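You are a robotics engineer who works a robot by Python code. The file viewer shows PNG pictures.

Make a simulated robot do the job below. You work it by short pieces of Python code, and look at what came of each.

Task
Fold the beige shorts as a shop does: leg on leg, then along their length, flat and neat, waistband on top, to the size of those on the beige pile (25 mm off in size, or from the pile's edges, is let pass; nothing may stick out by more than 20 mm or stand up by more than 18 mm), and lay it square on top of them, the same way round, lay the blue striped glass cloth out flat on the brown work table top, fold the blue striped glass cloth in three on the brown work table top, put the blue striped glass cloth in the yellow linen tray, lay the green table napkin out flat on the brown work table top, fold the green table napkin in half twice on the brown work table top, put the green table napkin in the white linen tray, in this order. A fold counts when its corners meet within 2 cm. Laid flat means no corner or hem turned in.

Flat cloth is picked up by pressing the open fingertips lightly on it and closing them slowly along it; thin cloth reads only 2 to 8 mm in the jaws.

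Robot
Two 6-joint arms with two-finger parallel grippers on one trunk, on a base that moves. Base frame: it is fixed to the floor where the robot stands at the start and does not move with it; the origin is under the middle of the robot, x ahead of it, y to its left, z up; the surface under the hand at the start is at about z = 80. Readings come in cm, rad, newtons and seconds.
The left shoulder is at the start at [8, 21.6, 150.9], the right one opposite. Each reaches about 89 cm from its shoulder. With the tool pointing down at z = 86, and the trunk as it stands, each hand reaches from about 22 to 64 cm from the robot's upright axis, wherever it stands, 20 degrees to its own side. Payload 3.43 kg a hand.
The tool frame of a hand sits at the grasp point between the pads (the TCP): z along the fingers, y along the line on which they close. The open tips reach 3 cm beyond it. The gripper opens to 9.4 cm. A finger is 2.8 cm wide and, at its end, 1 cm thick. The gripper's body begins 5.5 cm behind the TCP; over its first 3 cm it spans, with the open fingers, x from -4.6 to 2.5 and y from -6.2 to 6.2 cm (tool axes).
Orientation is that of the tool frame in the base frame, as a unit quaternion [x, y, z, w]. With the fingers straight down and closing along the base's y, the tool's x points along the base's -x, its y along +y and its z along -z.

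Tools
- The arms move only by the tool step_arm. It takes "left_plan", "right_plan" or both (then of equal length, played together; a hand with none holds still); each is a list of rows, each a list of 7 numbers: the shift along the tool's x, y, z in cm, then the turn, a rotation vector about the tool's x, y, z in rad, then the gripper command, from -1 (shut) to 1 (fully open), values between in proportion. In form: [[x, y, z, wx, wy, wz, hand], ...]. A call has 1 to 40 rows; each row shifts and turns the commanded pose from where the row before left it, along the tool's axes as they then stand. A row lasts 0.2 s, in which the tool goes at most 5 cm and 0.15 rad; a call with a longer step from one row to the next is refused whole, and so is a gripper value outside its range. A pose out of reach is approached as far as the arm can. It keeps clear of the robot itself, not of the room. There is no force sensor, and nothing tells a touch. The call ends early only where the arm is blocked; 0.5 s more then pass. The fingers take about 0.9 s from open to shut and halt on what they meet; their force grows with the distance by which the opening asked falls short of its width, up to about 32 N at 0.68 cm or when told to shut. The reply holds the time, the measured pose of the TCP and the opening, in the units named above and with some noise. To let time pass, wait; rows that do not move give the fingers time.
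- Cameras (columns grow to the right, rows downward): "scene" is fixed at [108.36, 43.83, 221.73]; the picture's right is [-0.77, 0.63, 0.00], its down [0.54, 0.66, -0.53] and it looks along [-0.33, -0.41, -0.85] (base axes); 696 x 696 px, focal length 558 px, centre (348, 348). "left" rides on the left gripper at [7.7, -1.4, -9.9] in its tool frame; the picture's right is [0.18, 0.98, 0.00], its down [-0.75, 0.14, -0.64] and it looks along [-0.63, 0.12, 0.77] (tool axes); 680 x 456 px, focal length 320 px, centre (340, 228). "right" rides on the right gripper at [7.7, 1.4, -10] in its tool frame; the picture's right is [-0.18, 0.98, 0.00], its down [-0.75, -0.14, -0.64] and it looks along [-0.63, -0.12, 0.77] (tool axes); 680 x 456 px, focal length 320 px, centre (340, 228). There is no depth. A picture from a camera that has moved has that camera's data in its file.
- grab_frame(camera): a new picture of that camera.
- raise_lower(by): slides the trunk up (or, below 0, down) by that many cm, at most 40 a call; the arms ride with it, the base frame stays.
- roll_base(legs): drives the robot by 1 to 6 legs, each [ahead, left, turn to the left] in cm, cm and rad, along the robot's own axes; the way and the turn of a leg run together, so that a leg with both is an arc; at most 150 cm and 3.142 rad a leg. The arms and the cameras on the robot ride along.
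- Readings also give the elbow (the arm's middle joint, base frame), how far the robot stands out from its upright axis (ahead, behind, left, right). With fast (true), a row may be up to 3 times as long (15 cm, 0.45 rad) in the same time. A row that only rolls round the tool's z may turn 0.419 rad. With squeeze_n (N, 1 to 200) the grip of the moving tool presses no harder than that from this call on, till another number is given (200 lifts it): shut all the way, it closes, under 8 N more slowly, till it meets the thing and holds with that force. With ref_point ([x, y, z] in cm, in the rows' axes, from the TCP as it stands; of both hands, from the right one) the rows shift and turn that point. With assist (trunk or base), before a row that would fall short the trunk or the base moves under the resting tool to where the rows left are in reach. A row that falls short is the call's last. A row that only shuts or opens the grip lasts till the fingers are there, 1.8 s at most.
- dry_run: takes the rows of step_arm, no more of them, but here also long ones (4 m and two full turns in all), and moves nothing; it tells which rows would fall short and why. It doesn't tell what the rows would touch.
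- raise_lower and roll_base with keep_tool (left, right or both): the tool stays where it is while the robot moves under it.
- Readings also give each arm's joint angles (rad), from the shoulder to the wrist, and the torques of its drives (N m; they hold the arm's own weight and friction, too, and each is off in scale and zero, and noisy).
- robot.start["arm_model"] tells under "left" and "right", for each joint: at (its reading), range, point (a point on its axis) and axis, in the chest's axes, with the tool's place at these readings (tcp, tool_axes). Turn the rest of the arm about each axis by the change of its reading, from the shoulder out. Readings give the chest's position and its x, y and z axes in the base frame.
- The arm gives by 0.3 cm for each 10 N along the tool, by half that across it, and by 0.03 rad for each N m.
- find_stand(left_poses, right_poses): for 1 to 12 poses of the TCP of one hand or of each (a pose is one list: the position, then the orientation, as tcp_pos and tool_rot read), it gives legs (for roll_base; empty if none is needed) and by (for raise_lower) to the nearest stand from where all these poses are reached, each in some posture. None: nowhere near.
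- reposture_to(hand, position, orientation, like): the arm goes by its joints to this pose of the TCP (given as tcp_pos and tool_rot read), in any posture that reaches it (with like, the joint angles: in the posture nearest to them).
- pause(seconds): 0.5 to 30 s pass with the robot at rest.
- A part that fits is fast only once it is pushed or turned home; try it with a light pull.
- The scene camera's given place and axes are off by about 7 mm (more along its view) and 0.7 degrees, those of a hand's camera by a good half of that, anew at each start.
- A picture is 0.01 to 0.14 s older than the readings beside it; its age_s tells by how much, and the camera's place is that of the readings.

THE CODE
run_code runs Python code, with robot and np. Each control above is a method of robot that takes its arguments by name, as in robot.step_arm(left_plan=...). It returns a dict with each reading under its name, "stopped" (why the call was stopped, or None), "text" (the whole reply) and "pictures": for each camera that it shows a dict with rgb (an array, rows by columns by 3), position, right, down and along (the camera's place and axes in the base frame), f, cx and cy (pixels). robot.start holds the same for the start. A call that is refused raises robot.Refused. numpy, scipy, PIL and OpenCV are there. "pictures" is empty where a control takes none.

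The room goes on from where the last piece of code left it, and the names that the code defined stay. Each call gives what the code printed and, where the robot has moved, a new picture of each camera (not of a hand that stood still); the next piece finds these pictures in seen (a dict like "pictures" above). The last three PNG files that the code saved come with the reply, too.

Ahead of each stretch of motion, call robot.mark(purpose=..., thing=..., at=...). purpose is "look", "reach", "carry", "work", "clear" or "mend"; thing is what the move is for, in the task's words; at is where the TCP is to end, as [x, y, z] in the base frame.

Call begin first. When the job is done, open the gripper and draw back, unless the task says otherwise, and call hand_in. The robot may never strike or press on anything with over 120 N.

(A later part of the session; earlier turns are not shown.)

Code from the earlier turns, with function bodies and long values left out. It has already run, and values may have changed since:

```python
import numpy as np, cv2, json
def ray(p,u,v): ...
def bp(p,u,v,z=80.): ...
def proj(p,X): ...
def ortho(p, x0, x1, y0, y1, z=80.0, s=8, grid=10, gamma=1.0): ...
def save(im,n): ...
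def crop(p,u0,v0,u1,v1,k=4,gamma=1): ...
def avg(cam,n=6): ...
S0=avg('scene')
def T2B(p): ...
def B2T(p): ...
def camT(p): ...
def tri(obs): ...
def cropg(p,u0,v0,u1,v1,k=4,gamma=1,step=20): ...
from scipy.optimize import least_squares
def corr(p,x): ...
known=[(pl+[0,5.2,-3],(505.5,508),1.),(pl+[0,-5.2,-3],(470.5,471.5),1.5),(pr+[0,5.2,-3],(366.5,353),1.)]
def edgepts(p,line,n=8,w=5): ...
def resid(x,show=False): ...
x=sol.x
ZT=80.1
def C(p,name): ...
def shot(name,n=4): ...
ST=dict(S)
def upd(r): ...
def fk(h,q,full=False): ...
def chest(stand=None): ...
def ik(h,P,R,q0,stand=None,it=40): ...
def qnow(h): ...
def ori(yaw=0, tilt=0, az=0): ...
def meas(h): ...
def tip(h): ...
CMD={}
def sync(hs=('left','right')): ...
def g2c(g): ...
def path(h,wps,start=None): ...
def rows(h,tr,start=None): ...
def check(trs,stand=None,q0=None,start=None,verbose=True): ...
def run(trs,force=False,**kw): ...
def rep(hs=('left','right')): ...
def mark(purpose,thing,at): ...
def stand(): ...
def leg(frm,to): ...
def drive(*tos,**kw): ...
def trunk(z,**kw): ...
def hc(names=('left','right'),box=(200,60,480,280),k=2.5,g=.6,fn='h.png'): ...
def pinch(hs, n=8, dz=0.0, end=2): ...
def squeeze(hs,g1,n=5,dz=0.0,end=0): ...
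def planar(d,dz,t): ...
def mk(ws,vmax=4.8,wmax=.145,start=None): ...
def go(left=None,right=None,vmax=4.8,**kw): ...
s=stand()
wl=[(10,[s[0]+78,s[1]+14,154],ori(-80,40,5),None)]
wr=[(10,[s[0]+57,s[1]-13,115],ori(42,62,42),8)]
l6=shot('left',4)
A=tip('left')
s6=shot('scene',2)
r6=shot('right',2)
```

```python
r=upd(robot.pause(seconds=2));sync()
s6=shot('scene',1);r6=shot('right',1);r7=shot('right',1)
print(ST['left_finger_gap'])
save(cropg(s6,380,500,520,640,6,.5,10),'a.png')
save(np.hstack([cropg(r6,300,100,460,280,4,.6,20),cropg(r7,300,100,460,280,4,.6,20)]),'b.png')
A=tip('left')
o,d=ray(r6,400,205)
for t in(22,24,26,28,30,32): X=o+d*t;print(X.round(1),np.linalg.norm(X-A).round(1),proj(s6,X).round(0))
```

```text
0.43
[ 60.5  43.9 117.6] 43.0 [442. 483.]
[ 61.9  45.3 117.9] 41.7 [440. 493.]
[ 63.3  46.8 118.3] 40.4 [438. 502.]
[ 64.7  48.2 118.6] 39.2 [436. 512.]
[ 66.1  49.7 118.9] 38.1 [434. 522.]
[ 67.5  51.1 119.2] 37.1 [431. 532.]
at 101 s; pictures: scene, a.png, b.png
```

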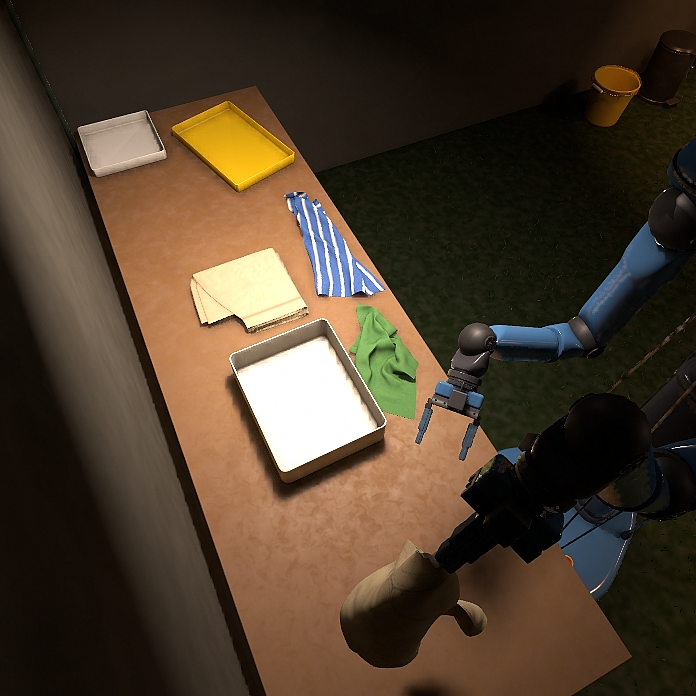

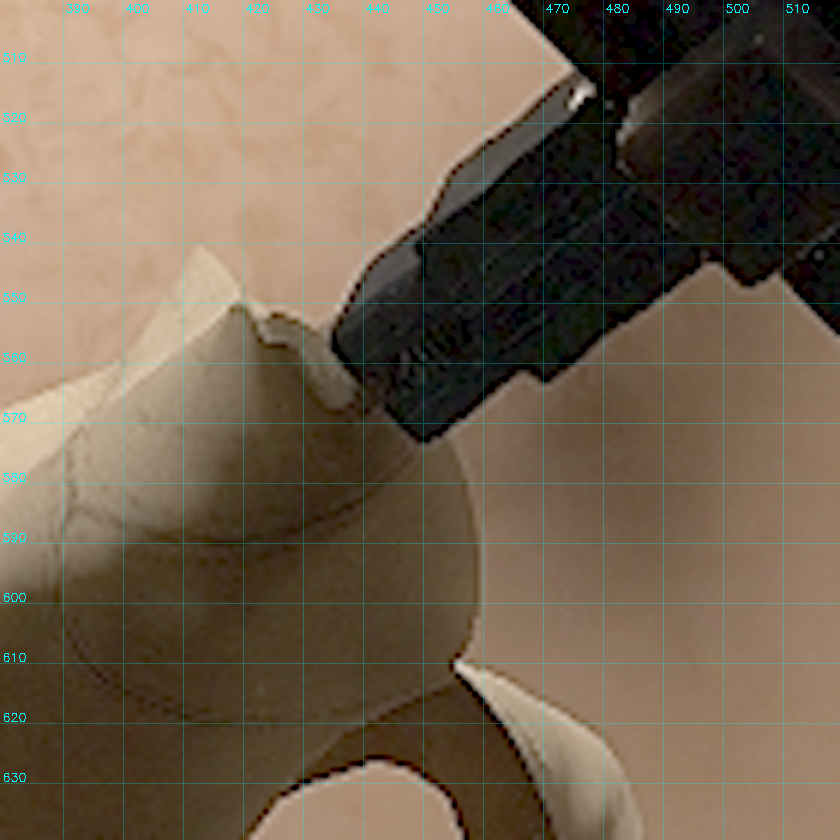

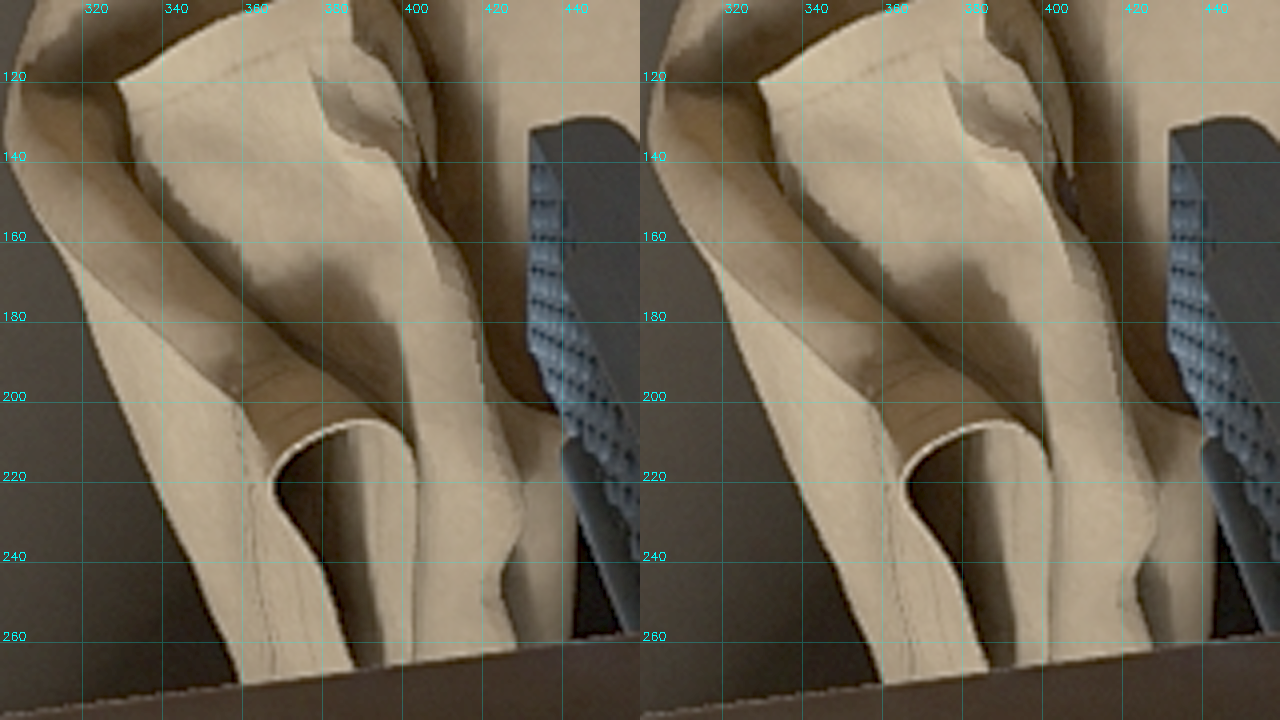

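```python
print(tri([(s6,422.5,540),(r6,367,221)]))
print(tri([(s6,429,550),(r6,390,205)]))
ims=[];ims2=[]
for i in range(6):
    a=shot('scene',1);b=shot('right',1)
    ims.append(cropg(a,400,520,460,580,4,.5,10));ims2.append(cropg(b,350,180,410,240,4,.6,10))
    upd(robot.pause(seconds=.5))
save(np.vstack([np.hstack(ims),np.hstack(ims2)]),'a.png');print(ST['t'],ST['left_finger_gap'])
```

```text
(array([ 70.79,  50.95, 120.84]), array([1.22, 1.22]))
(array([ 70.01,  53.18, 119.62]), array([0.68, 0.68]))
109.9 0.43
at 110 s; pictures: scene, a.png
```

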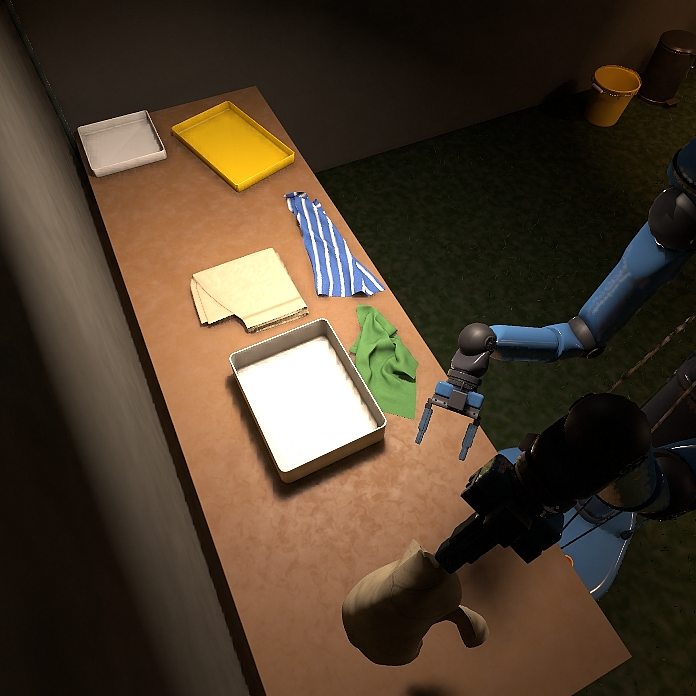

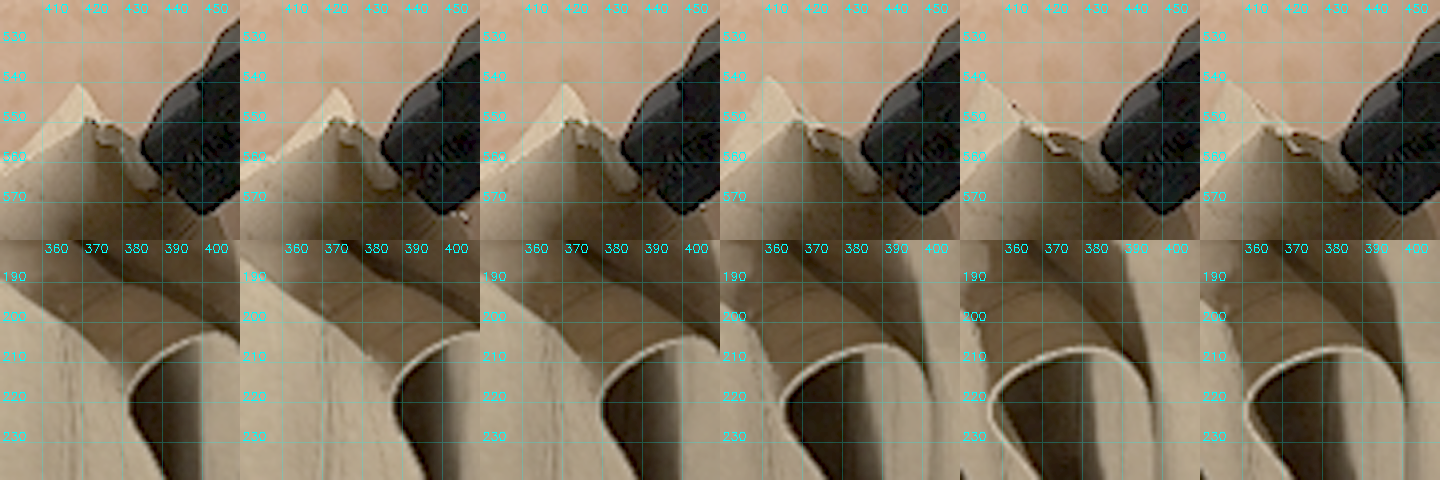

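```python
for h in('left','right'):
    p,R=meas(h)
    for s_ in(-1,1): print(h,s_,proj(s6,p+R@np.array([0,s_*(ST[h+'_finger_gap']/2+.5),3])).round(1))
save(cropg(s6,400,410,490,480,8,.6,10),'c.png')
Bm,_=tri([(s6,419,540),(r6,373,220)]);print(Bm,_)
Rb=ori(32,62,32)
Bt=np.array([70.3,52.3,110.5])
mark('reach','beige shorts (other end of the waistband)',Bt)
go(left=[(8,[77.5,60,144],None,None)],right=[(8,Bt-Rb[:,2]*8-Rb[:,1]*1.0,Rb,4.0)])
r=upd(robot.pause(seconds=2))
s6=shot('scene',1);r6=shot('right',1);r=upd(robot.pause(seconds=.6));r7=shot('right',1)
save(cropg(s6,380,480,520,620,6,.5,10),'a.png')
save(np.hstack([cropg(r6,260,80,460,280,3.5,.6,20),cropg(r7,260,80,460,280,3.5,.6,20)]),'b.png')
```

```text
left -1 [434.2 557.1]
left 1 [443.2 566.7]
right -1 [414.6 445.1]
right 1 [457.3 461.5]
[ 70.96  51.15 120.85] [0.61 0.61]
left n 8 OK err 0.001 marg 0.09@0 elbowz 137 dq 0.04 |q6|min 1.84 q4min 1.31 step 1.8 turn 0.000 [-0.23  1.09  1.45 -0.22 -1.84  0.54]
right n 8 OK err 0.001 marg 0.54@0 elbowz 115 dq 0.07 |q6|min 0.97 q4min 1.83 step 2.3 turn 0.027 [-0.21  0.16  1.83  0.38 -0.97 -0.4 ]
  left tip [ 77.73  60.17 144.05] d [0.23 0.17 0.05] drot 0.000 gap 0.43 t 112.4
  right tip [ 64.58  47.85 114.17] d [-0.26  0.12 -0.09] drot 0.007 gap 3.99 t 112.4
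at 116 s; pictures: scene, right, left, c.png, a.png, b.png
```

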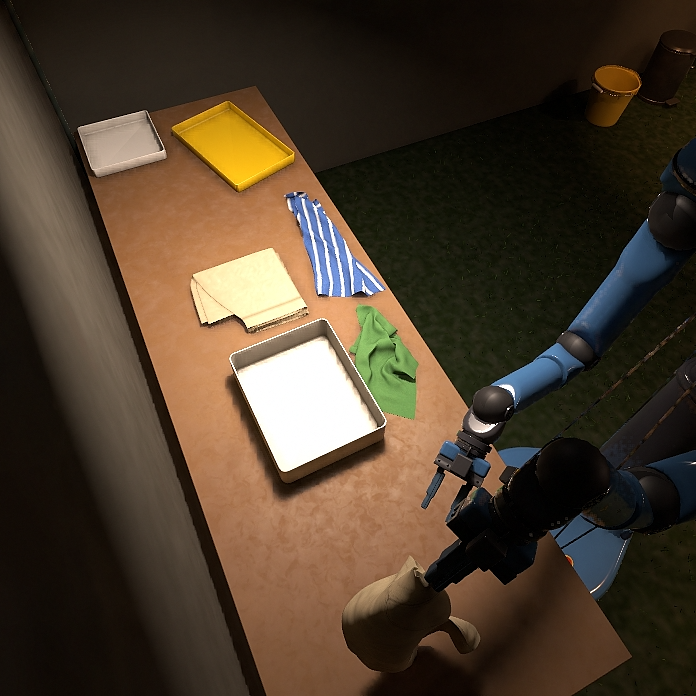

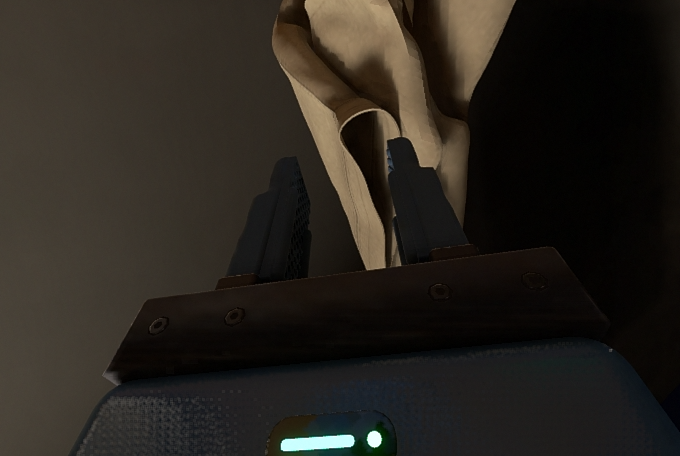

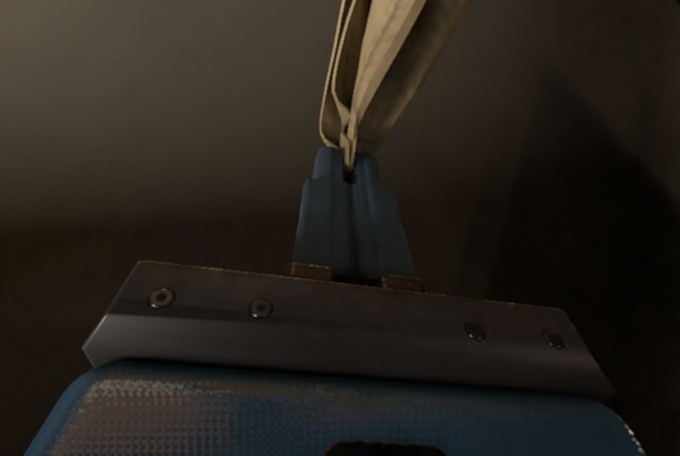

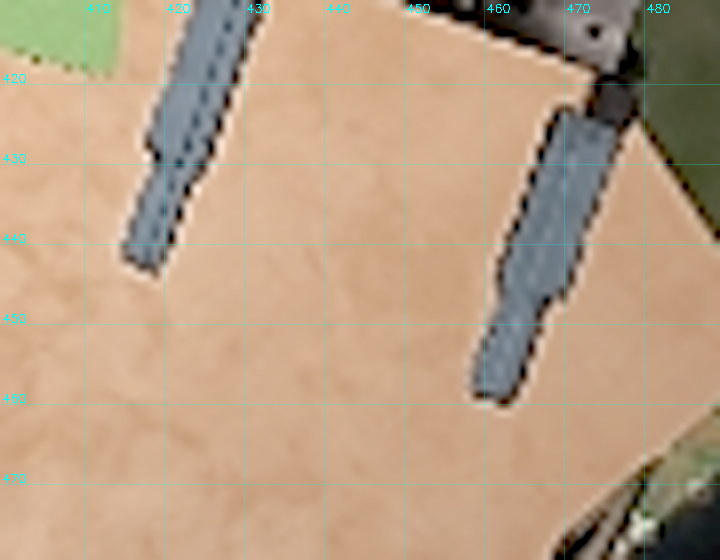

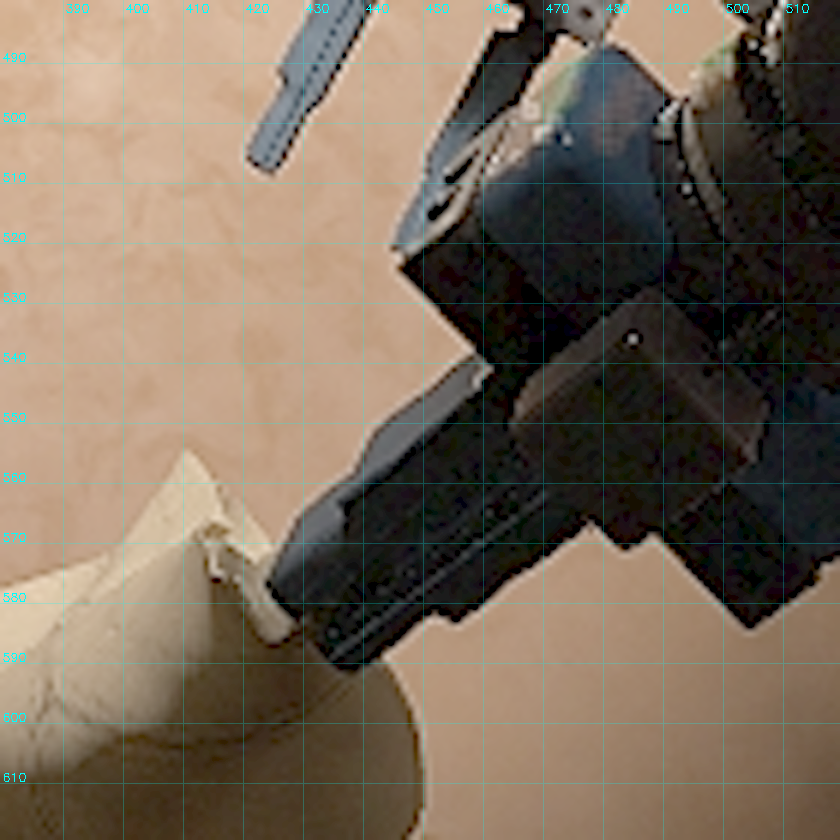

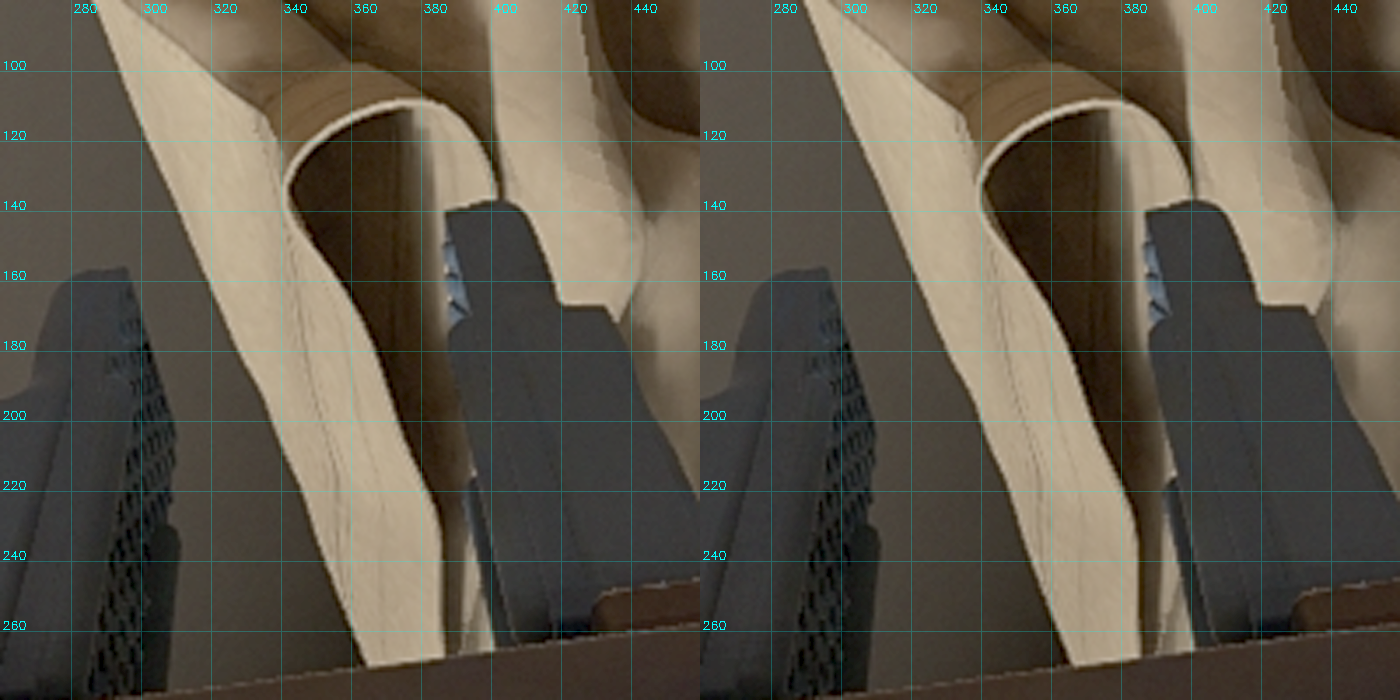

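```python
sync()
Rprev=ori(42,62,42);tp=np.array([57.72,37.39,115.07])
known.append((T2B(tp-Rprev[:,1]*4.5),(417,442),.7));known.append((T2B(tp+Rprev[:,1]*4.5),(461.3,459),.7))
p,R=meas('right');known.append((T2B(p+R@[0,-2.5,3]),(423.5,507),.7))
known.append((T2B([61.15,19.29+5.2,105.14]),(386.5,427),1.))
for k in range(3): known[k]=(known[k][0],known[k][1],2.0)
sol=least_squares(resid,x,loss='soft_l1');x=sol.x
print(x[:23].round(3),np.degrees(x[19]))
s_=corr(S0,x[:6]);print([ (proj(s_,X)-uv).round(1) for X,uv,sg in known])
CAL=dict(scene=x[:6].copy(),left=x[6:12].copy()*0.7,right=x[12:18].copy()*0.7)
# finger tip corners in the hand cameras, predicted
s6=shot('scene',1);r6=shot('right',1)
for yy,xx in((2,1.4),(2,-1.4),(-2,1.4),(-2,-1.4)): print(yy,xx,proj(r6,p+R@[xx,yy,3]).round(0))
Bm,e=tri([(s6,411,555),(r6,341.5,133)]);print(Bm,e,R.T@(Bm-tip('right')))
zz=(R.T@(Bm-tip('right')))[2]
def inplane(cam,h,uv,zz):
    p,R=meas(h);o,d=ray(cam,*uv);o=R.T@(o-(p+3*R[:,2]));d=R.T@d;return o+d*(zz-o[2])/d[2]
for uv in[(341.5,133),(360,113),(380,109),(401,135),(360,163),(372,200),(398,180)]: print(uv,inplane(r6,'right',uv,zz).round(1))
```

```text
[ 1.30000e-02  2.00000e-02 -1.10000e-02  1.26000e-01  2.94000e-01
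  1.62600e+00  0.00000e+00  3.00000e-03  2.00000e-03  8.20000e-02
 -7.00000e-03  8.00000e-02 -3.00000e-03 -1.00000e-03  2.00000e-03
 -2.63000e-01  7.80000e-02 -3.66000e-01  7.99400e+01 -2.36000e-01
  3.08950e+01  1.06749e+02  8.76220e+01] -13.501991200272986
[array([ 3. , -3.2]), array([ 3.2, -2.7]), array([ 1. , -1.9]), array([-0. ,  0.9]), array([-1.5,  0. ]), array([-0.1,  0.2]), array([ 2.1, -1.7])]
2 1.4 [381. 144.]
2 -1.4 [387. 195.]
-2 1.4 [294. 159.]
-2 -1.4 [309. 207.]
[ 71.79  52.02 111.45] [0.03 0.03] [-1.48221821 -0.34379004  8.62899743]
(341.5, 133) [-1.5 -0.3  8.6]
(360, 113) [-0.3  1.2  8.6]
(380, 109) [-0.3  2.6  8.6]
(401, 135) [-2.4  3.9  8.6]
(360, 163) [-4.1  0.6  8.6]
(372, 200) [-7.7  1.1  8.6]
(398, 180) [-6.2  3.4  8.6]
at 116 s; pictures: none, as the robot has not moved
```

```python
t0=tip('right');R=CMD['right'][1]
go(right=[(4,t0+R@[-2.9,-.45,5.5],None,None),(5,t0+R@[-2.9,-.45,11.6],None,None)])
s6=shot('scene',1);r6=shot('right',1)
save(cropg(s6,380,480,520,620,6,.5,10),'a.png')
save(cropg(r6,220,60,500,280,3.5,.6,20),'b.png')
```

```text
right n 9 OK err 0.001 marg 0.75@0 elbowz 116 dq 0.08 |q6|min 0.74 q4min 1.32 step 2.1 turn 0.000 [-0.29  0.45  1.32  0.39 -0.74 -0.43]
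  right tip [ 74.65  53.59 111.31] d [ 0.02 -0.1  -0.01] drot 0.000 gap 3.99 t 117.8
at 118 s; pictures: scene, right, a.png, b.png
```

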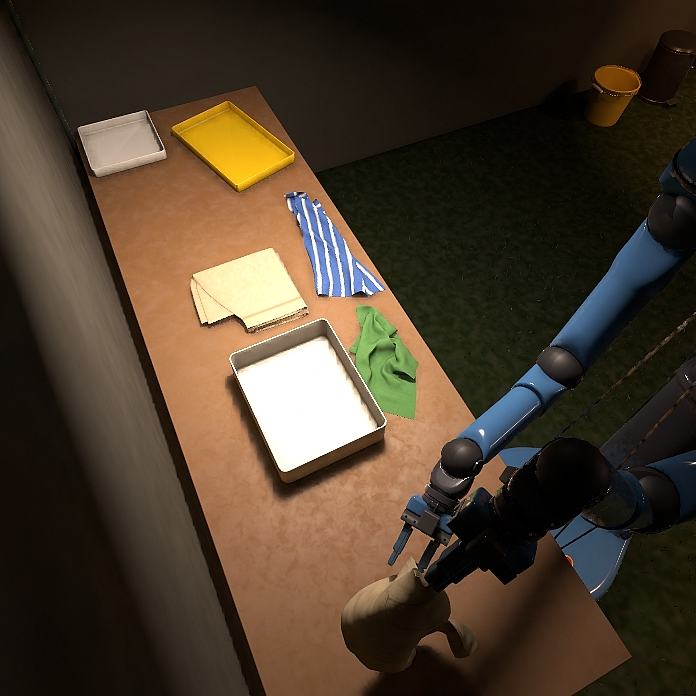

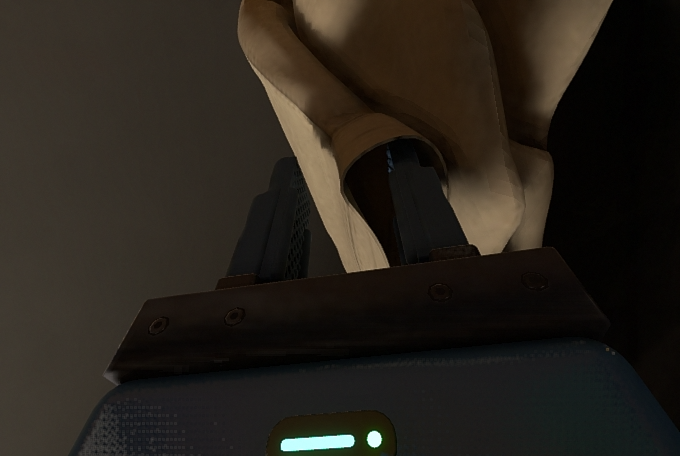

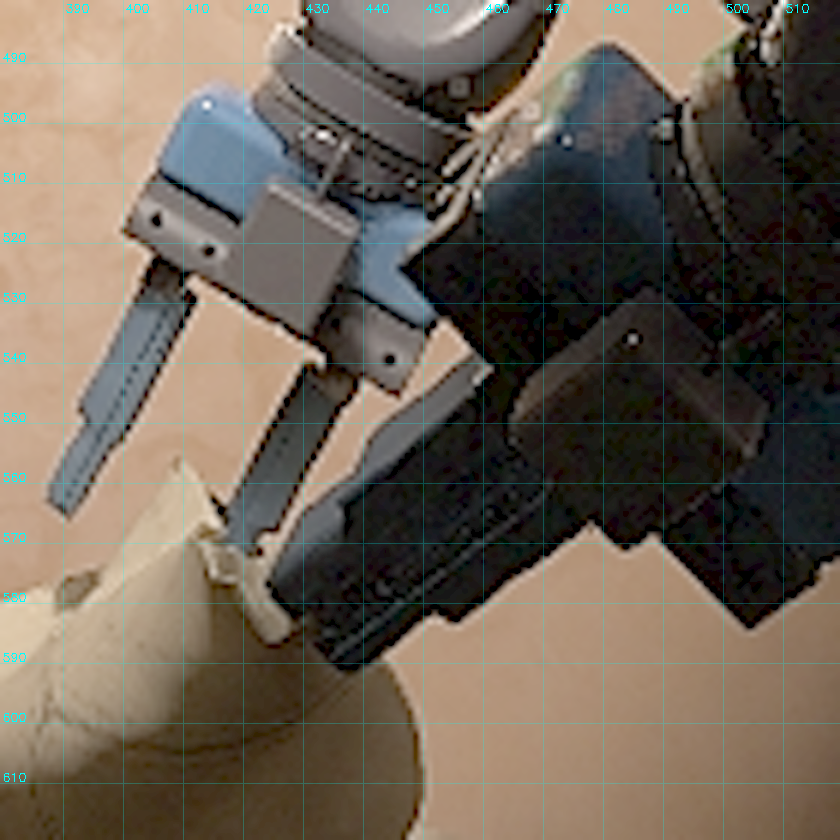

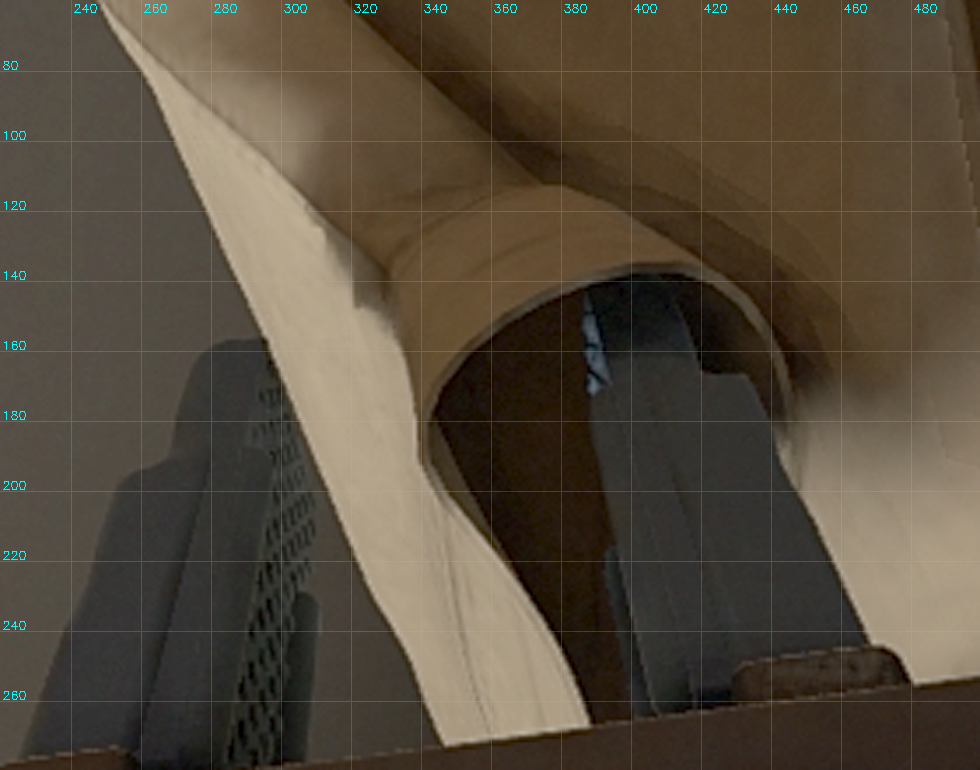

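```python
t0=tip('right')
go(right=[(4,t0+R@[0,.3,.2],None,0),(2,None,None,0)])
hc(('right',),fn='a.png')
if ST['right_finger_gap']>0.04:
    mark('work','beige shorts (spread by the waistband)',[70,53,137])
    YC=53.
    go(left=[(20,[72,YC+16.3,137],ori(-90,55,0),None)],right=[(9,[73,43,122],ori(55,60,20),None),(11,[72,YC-16.3,137],ori(90,55,0),None)])
    r=upd(robot.pause(seconds=1))
```

```text
right n 6 OK err 0.000 marg 1.24@0 elbowz 120 dq 0.00 |q6|min 0.73 q4min 1.32 step 0.1 turn 0.000 [-0.29  0.45  1.32  0.38 -0.73 -0.42]
  right tip [ 74.66  53.78 111.36] d [ 0.03 -0.15  0.15] drot 0.003 gap 0.64 t 120.3
left n 20 OK err 0.001 marg 0.18@0 elbowz 125 dq 0.13 |q6|min 1.67 q4min 1.45 step 1.0 turn 0.124 [-0.05  0.67  1.96 -0.05 -1.67 -1.54]
right n 20 OK err 0.001 marg 0.36@19 elbowz 119 dq 0.07 |q6|min 0.74 q4min 1.33 step 2.3 turn 0.088 [-0.19  0.69  1.92 -0.15 -1.65 -1.48]
  left tip [ 71.75  69.08 137.04] d [-0.25 -0.22  0.04] drot 0.003 gap 0.43 t 125.5
  right tip [ 72.02  36.7  137.13] d [0.02 0.01 0.14] drot 0.004 gap 0.64 t 125.5
at 127 s; pictures: scene, right, left, a.png
```

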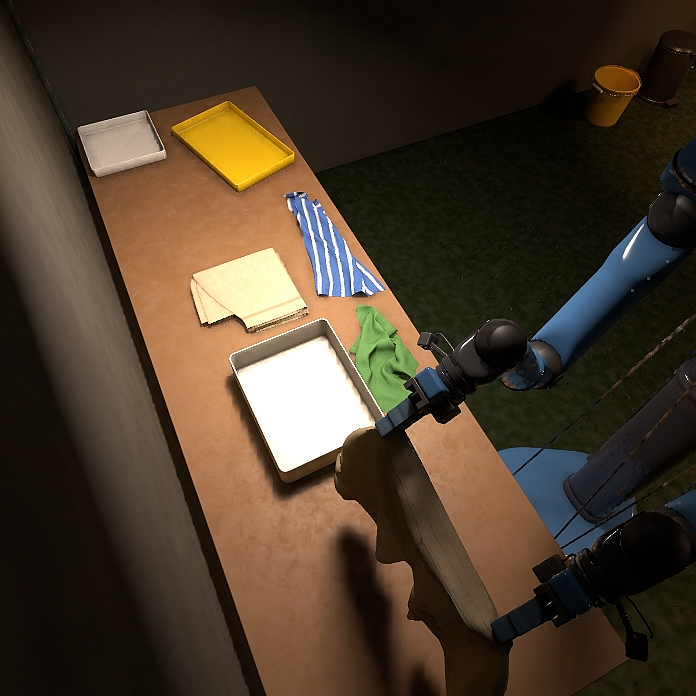

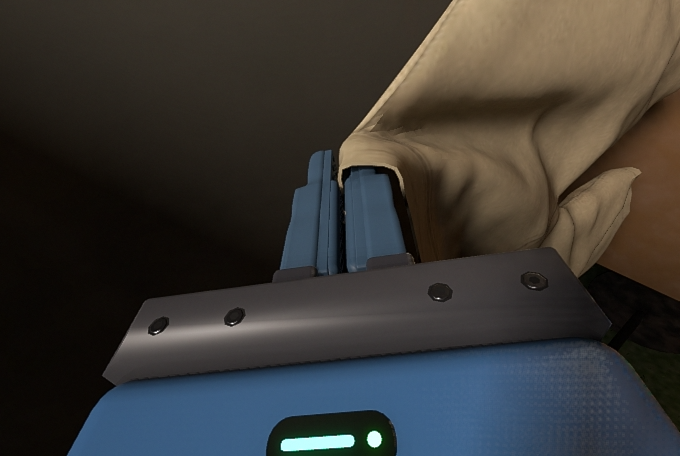

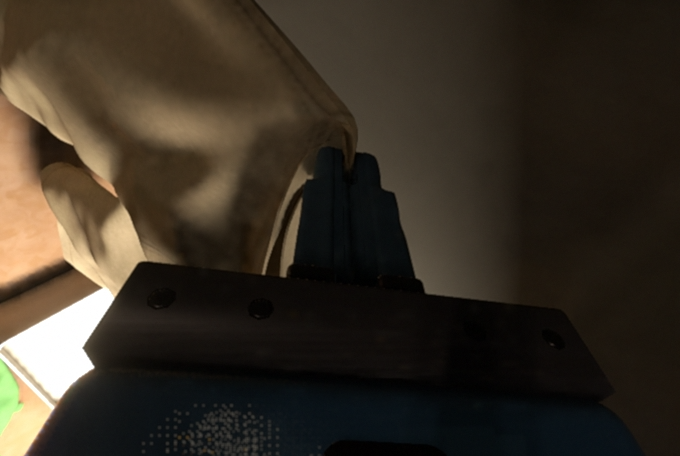

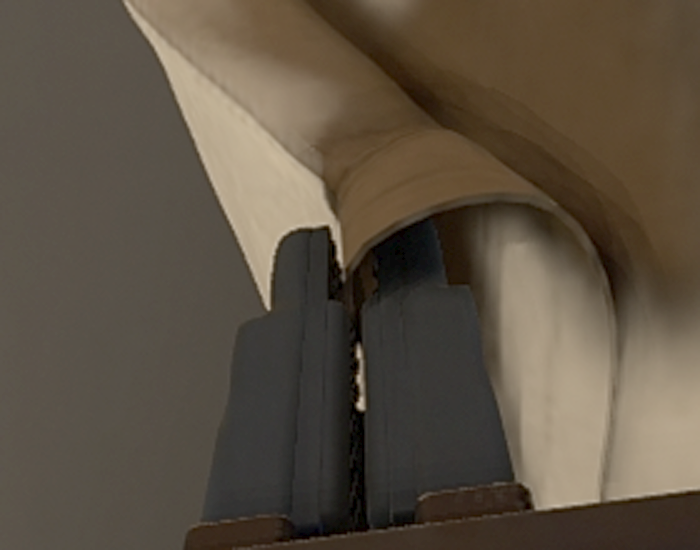

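```python
sync()
s6=shot('scene',2);r6=shot('right',2);l6=shot('left',2)
im=cropg(s6,310,400,560,696,3.5,.45,20)
a=proj(s6,tip('left'));b=proj(s6,tip('right'));print(a,b)
save(im,'a.png')
save(np.hstack([crop(l6,0,0,380,320,2,.55),crop(r6,300,0,680,320,2,.55)]),'b.png')
```

```text
[496.5589006  631.06734094] [382.05625538 431.01272549]
at 130 s; pictures: a.png, b.png
```

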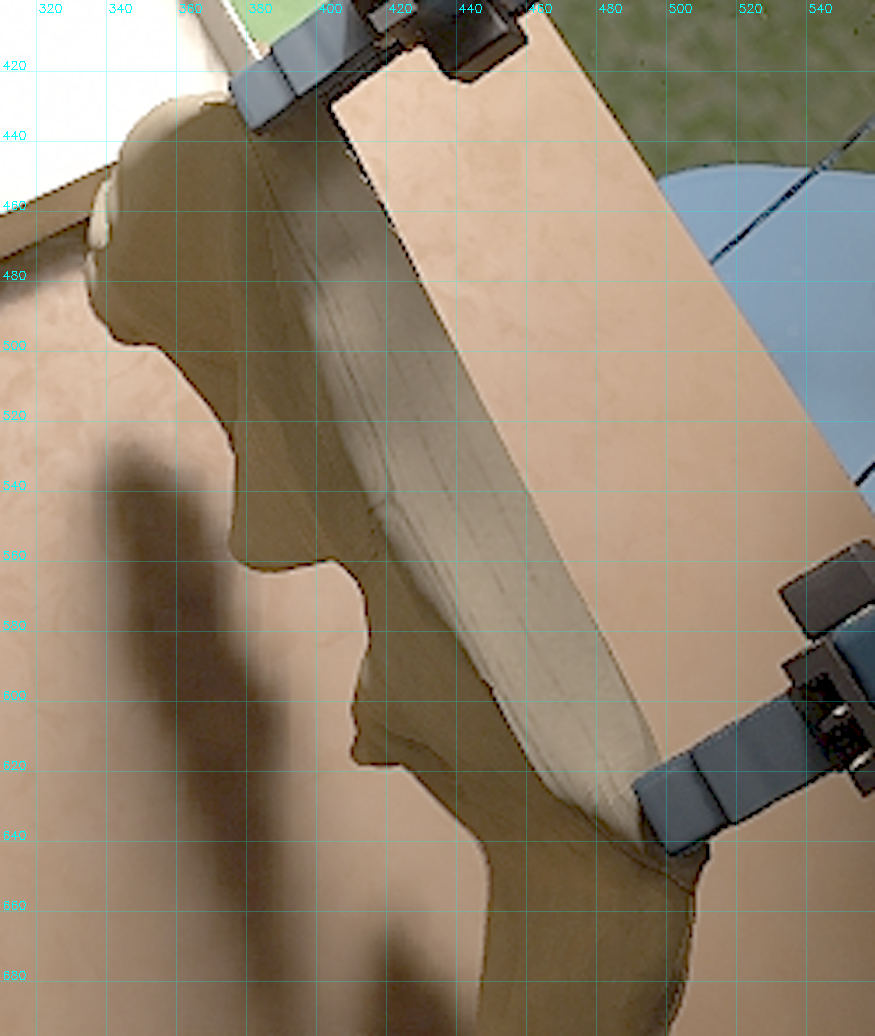

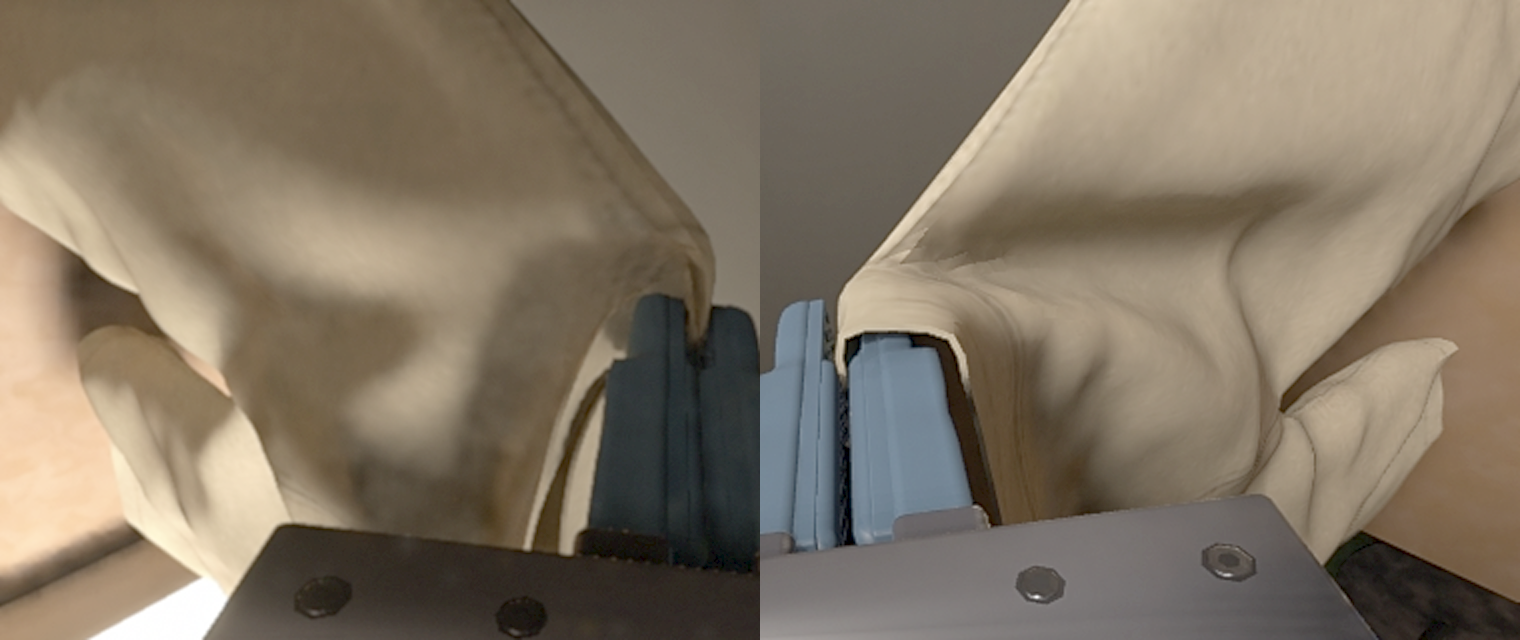

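```python
HW=17.1
def both(seq,yc,hw,base=None):
    L=[(n,[X,yc+hw,z],ori(-90,t,0),g) for n,X,z,t,g in seq];Rr=[(n,[X,yc-hw,z],ori(90,t,0),g) for n,X,z,t,g in seq];return L,Rr
L,Rr=both([(6,86,133,45,None),(4,83,126,45,None),(10,58,102,45,None),(9,37,85,48,None),(4,31.3,81.6,50,None)],YC,HW)
trs=mk({'left':L,'right':Rr},4.2);check(trs)
def dry(trs):
    r=robot.dry_run(**{h+'_plan':rows(h,tr)[:40] for h,tr in trs.items()});print(r['text'])
dry(trs)
```

```text
left n 33 OK err 0.001 marg 0.33@0 elbowz 114 dq 0.36 |q6|min 0.24 q4min 1.18 step 3.9 turn 0.036 [-0.35 -0.62  1.53 -1.32 -0.28 -0.02]
right n 33 OK err 0.001 marg 0.36@0 elbowz 114 dq 0.19 |q6|min 0.56 q4min 1.12 step 3.9 turn 0.035 [-0.96 -0.53  1.5  -1.15 -0.75  0.18]
every row is in reach
at 133 s; pictures: scene
```

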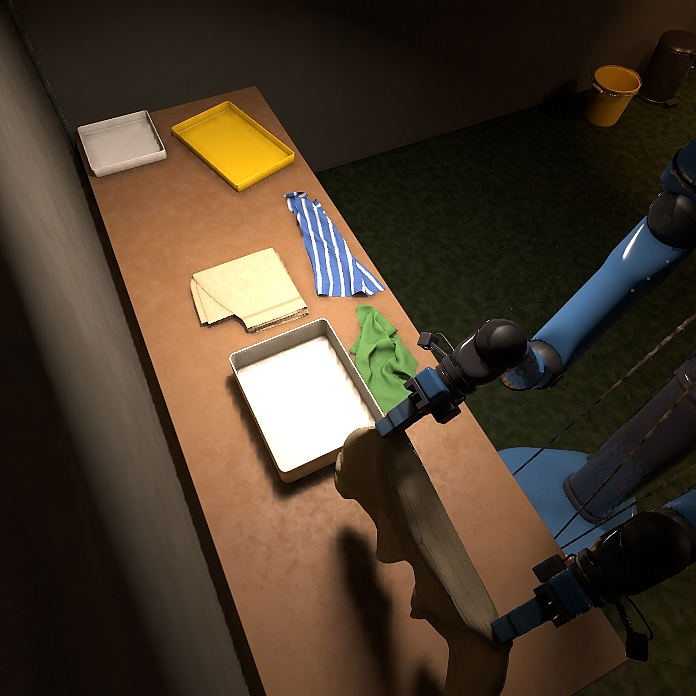

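```python
L,Rr=both([(7,86,133,42,None),(4,83,126,40,None),(10,58,102,35,None),(9,37,85.5,33,None),(4,31.3,81.5,32,None)],YC,HW)
mark('work','beige shorts (lay out flat)',[31,53,84])
go(left=L,right=Rr,vmax=4.2)
s6=shot('scene',3)
save(ortho(s6,20,100,10,95,z=ZT+.5,s=11,grid=5,gamma=.6),'a.png')
```

```text
left n 34 OK err 0.001 marg 0.33@0 elbowz 114 dq 0.17 |q6|min 0.58 q4min 1.12 step 3.9 turn 0.039 [-0.16 -0.58  1.7  -0.16 -0.58 -1.29]
right n 34 OK err 0.001 marg 0.35@0 elbowz 114 dq 0.18 |q6|min 0.73 q4min 1.05 step 3.9 turn 0.038 [-0.6  -0.52  1.68 -0.46 -0.73 -0.7 ]
  left tip [31.59 70.23 81.52] d [0.28 0.16 0.01] drot 0.012 gap 0.44 t 141.1
  right tip [31.63 35.99 81.46] d [ 0.31  0.1  -0.05] drot 0.009 gap 0.64 t 141.1
at 142 s; pictures: scene, right, left, a.png
```

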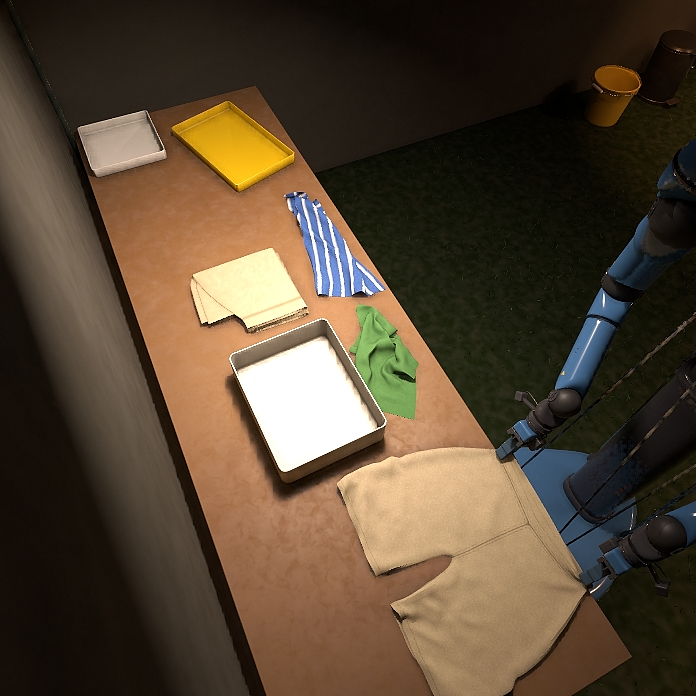

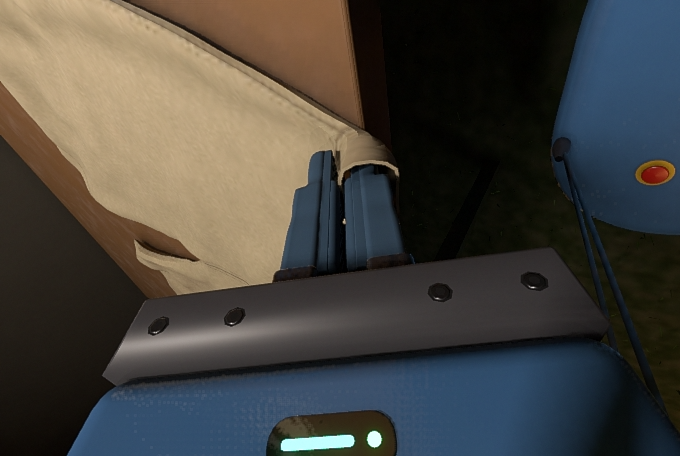

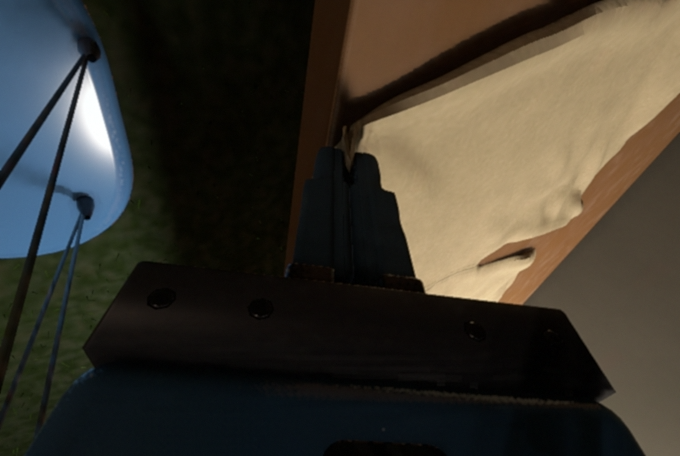

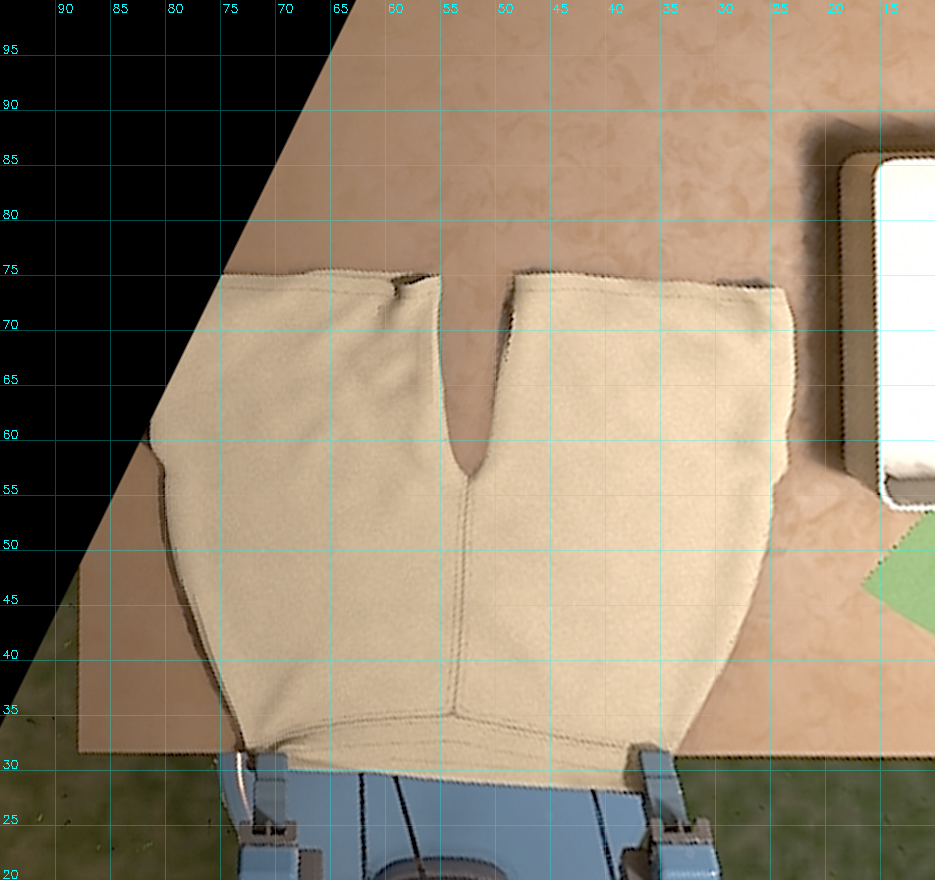

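```python
r6=shot('right',2);l6=shot('left',2);st=stand();print(st)
print('button',tri([(r6,655,173),(s6,566,558)]))
for z in(20,25,30): print(z,(bp(l6,88,47,z)-[*st[:2],0]).round(0),(bp(l6,83,207,z)-[*st[:2],0]).round(0),(bp(r6,560,148,z)-[*st[:2],0]).round(0),(bp(r6,655,173,z)-[*st[:2],0]).round(0), [(bp(l6,*uv,z)-[*st[:2],0]).round(0)[:2].tolist() for uv in[(60,0),(105,60),(132,185),(115,230),(60,255)]])
print(tri([(l6,88,47),(r6,560,148)]))
save(cropg(s6,480,300,696,620,3.5,.5),'a.png');save(np.hstack([cropg(l6,0,0,340,456,2,.5),cropg(r6,340,0,680,456,2,.45)]),'b.png')
```

```text
[ 3.90687669e-01  5.03912727e+01 -1.24532654e-02  1.50800000e+02]
button (array([ 8.96, 63.71, 29.25]), array([0.5, 0.5]))
20 [22.  9. 20.] [ 13. -23.  20.] [23. 15. 20.] [ 7. 18. 20.] [[21.0, 15.0], [24.0, 7.0], [23.0, -19.0], [17.0, -31.0], [6.0, -35.0]]
25 [23. 10. 25.] [ 14. -19.  25.] [23. 12. 25.] [ 8. 15. 25.] [[21.0, 16.0], [24.0, 8.0], [23.0, -16.0], [18.0, -27.0], [7.0, -30.0]]
30 [23. 11. 30.] [ 15. -16.  30.] [23. 10. 30.] [ 9. 13. 30.] [[21.0, 17.0], [24.0, 10.0], [23.0, -12.0], [18.0, -22.0], [8.0, -26.0]]
(array([23.01, 61.13, 27.98]), array([0.06, 0.06]))
at 142 s; pictures: a.png, b.png
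```

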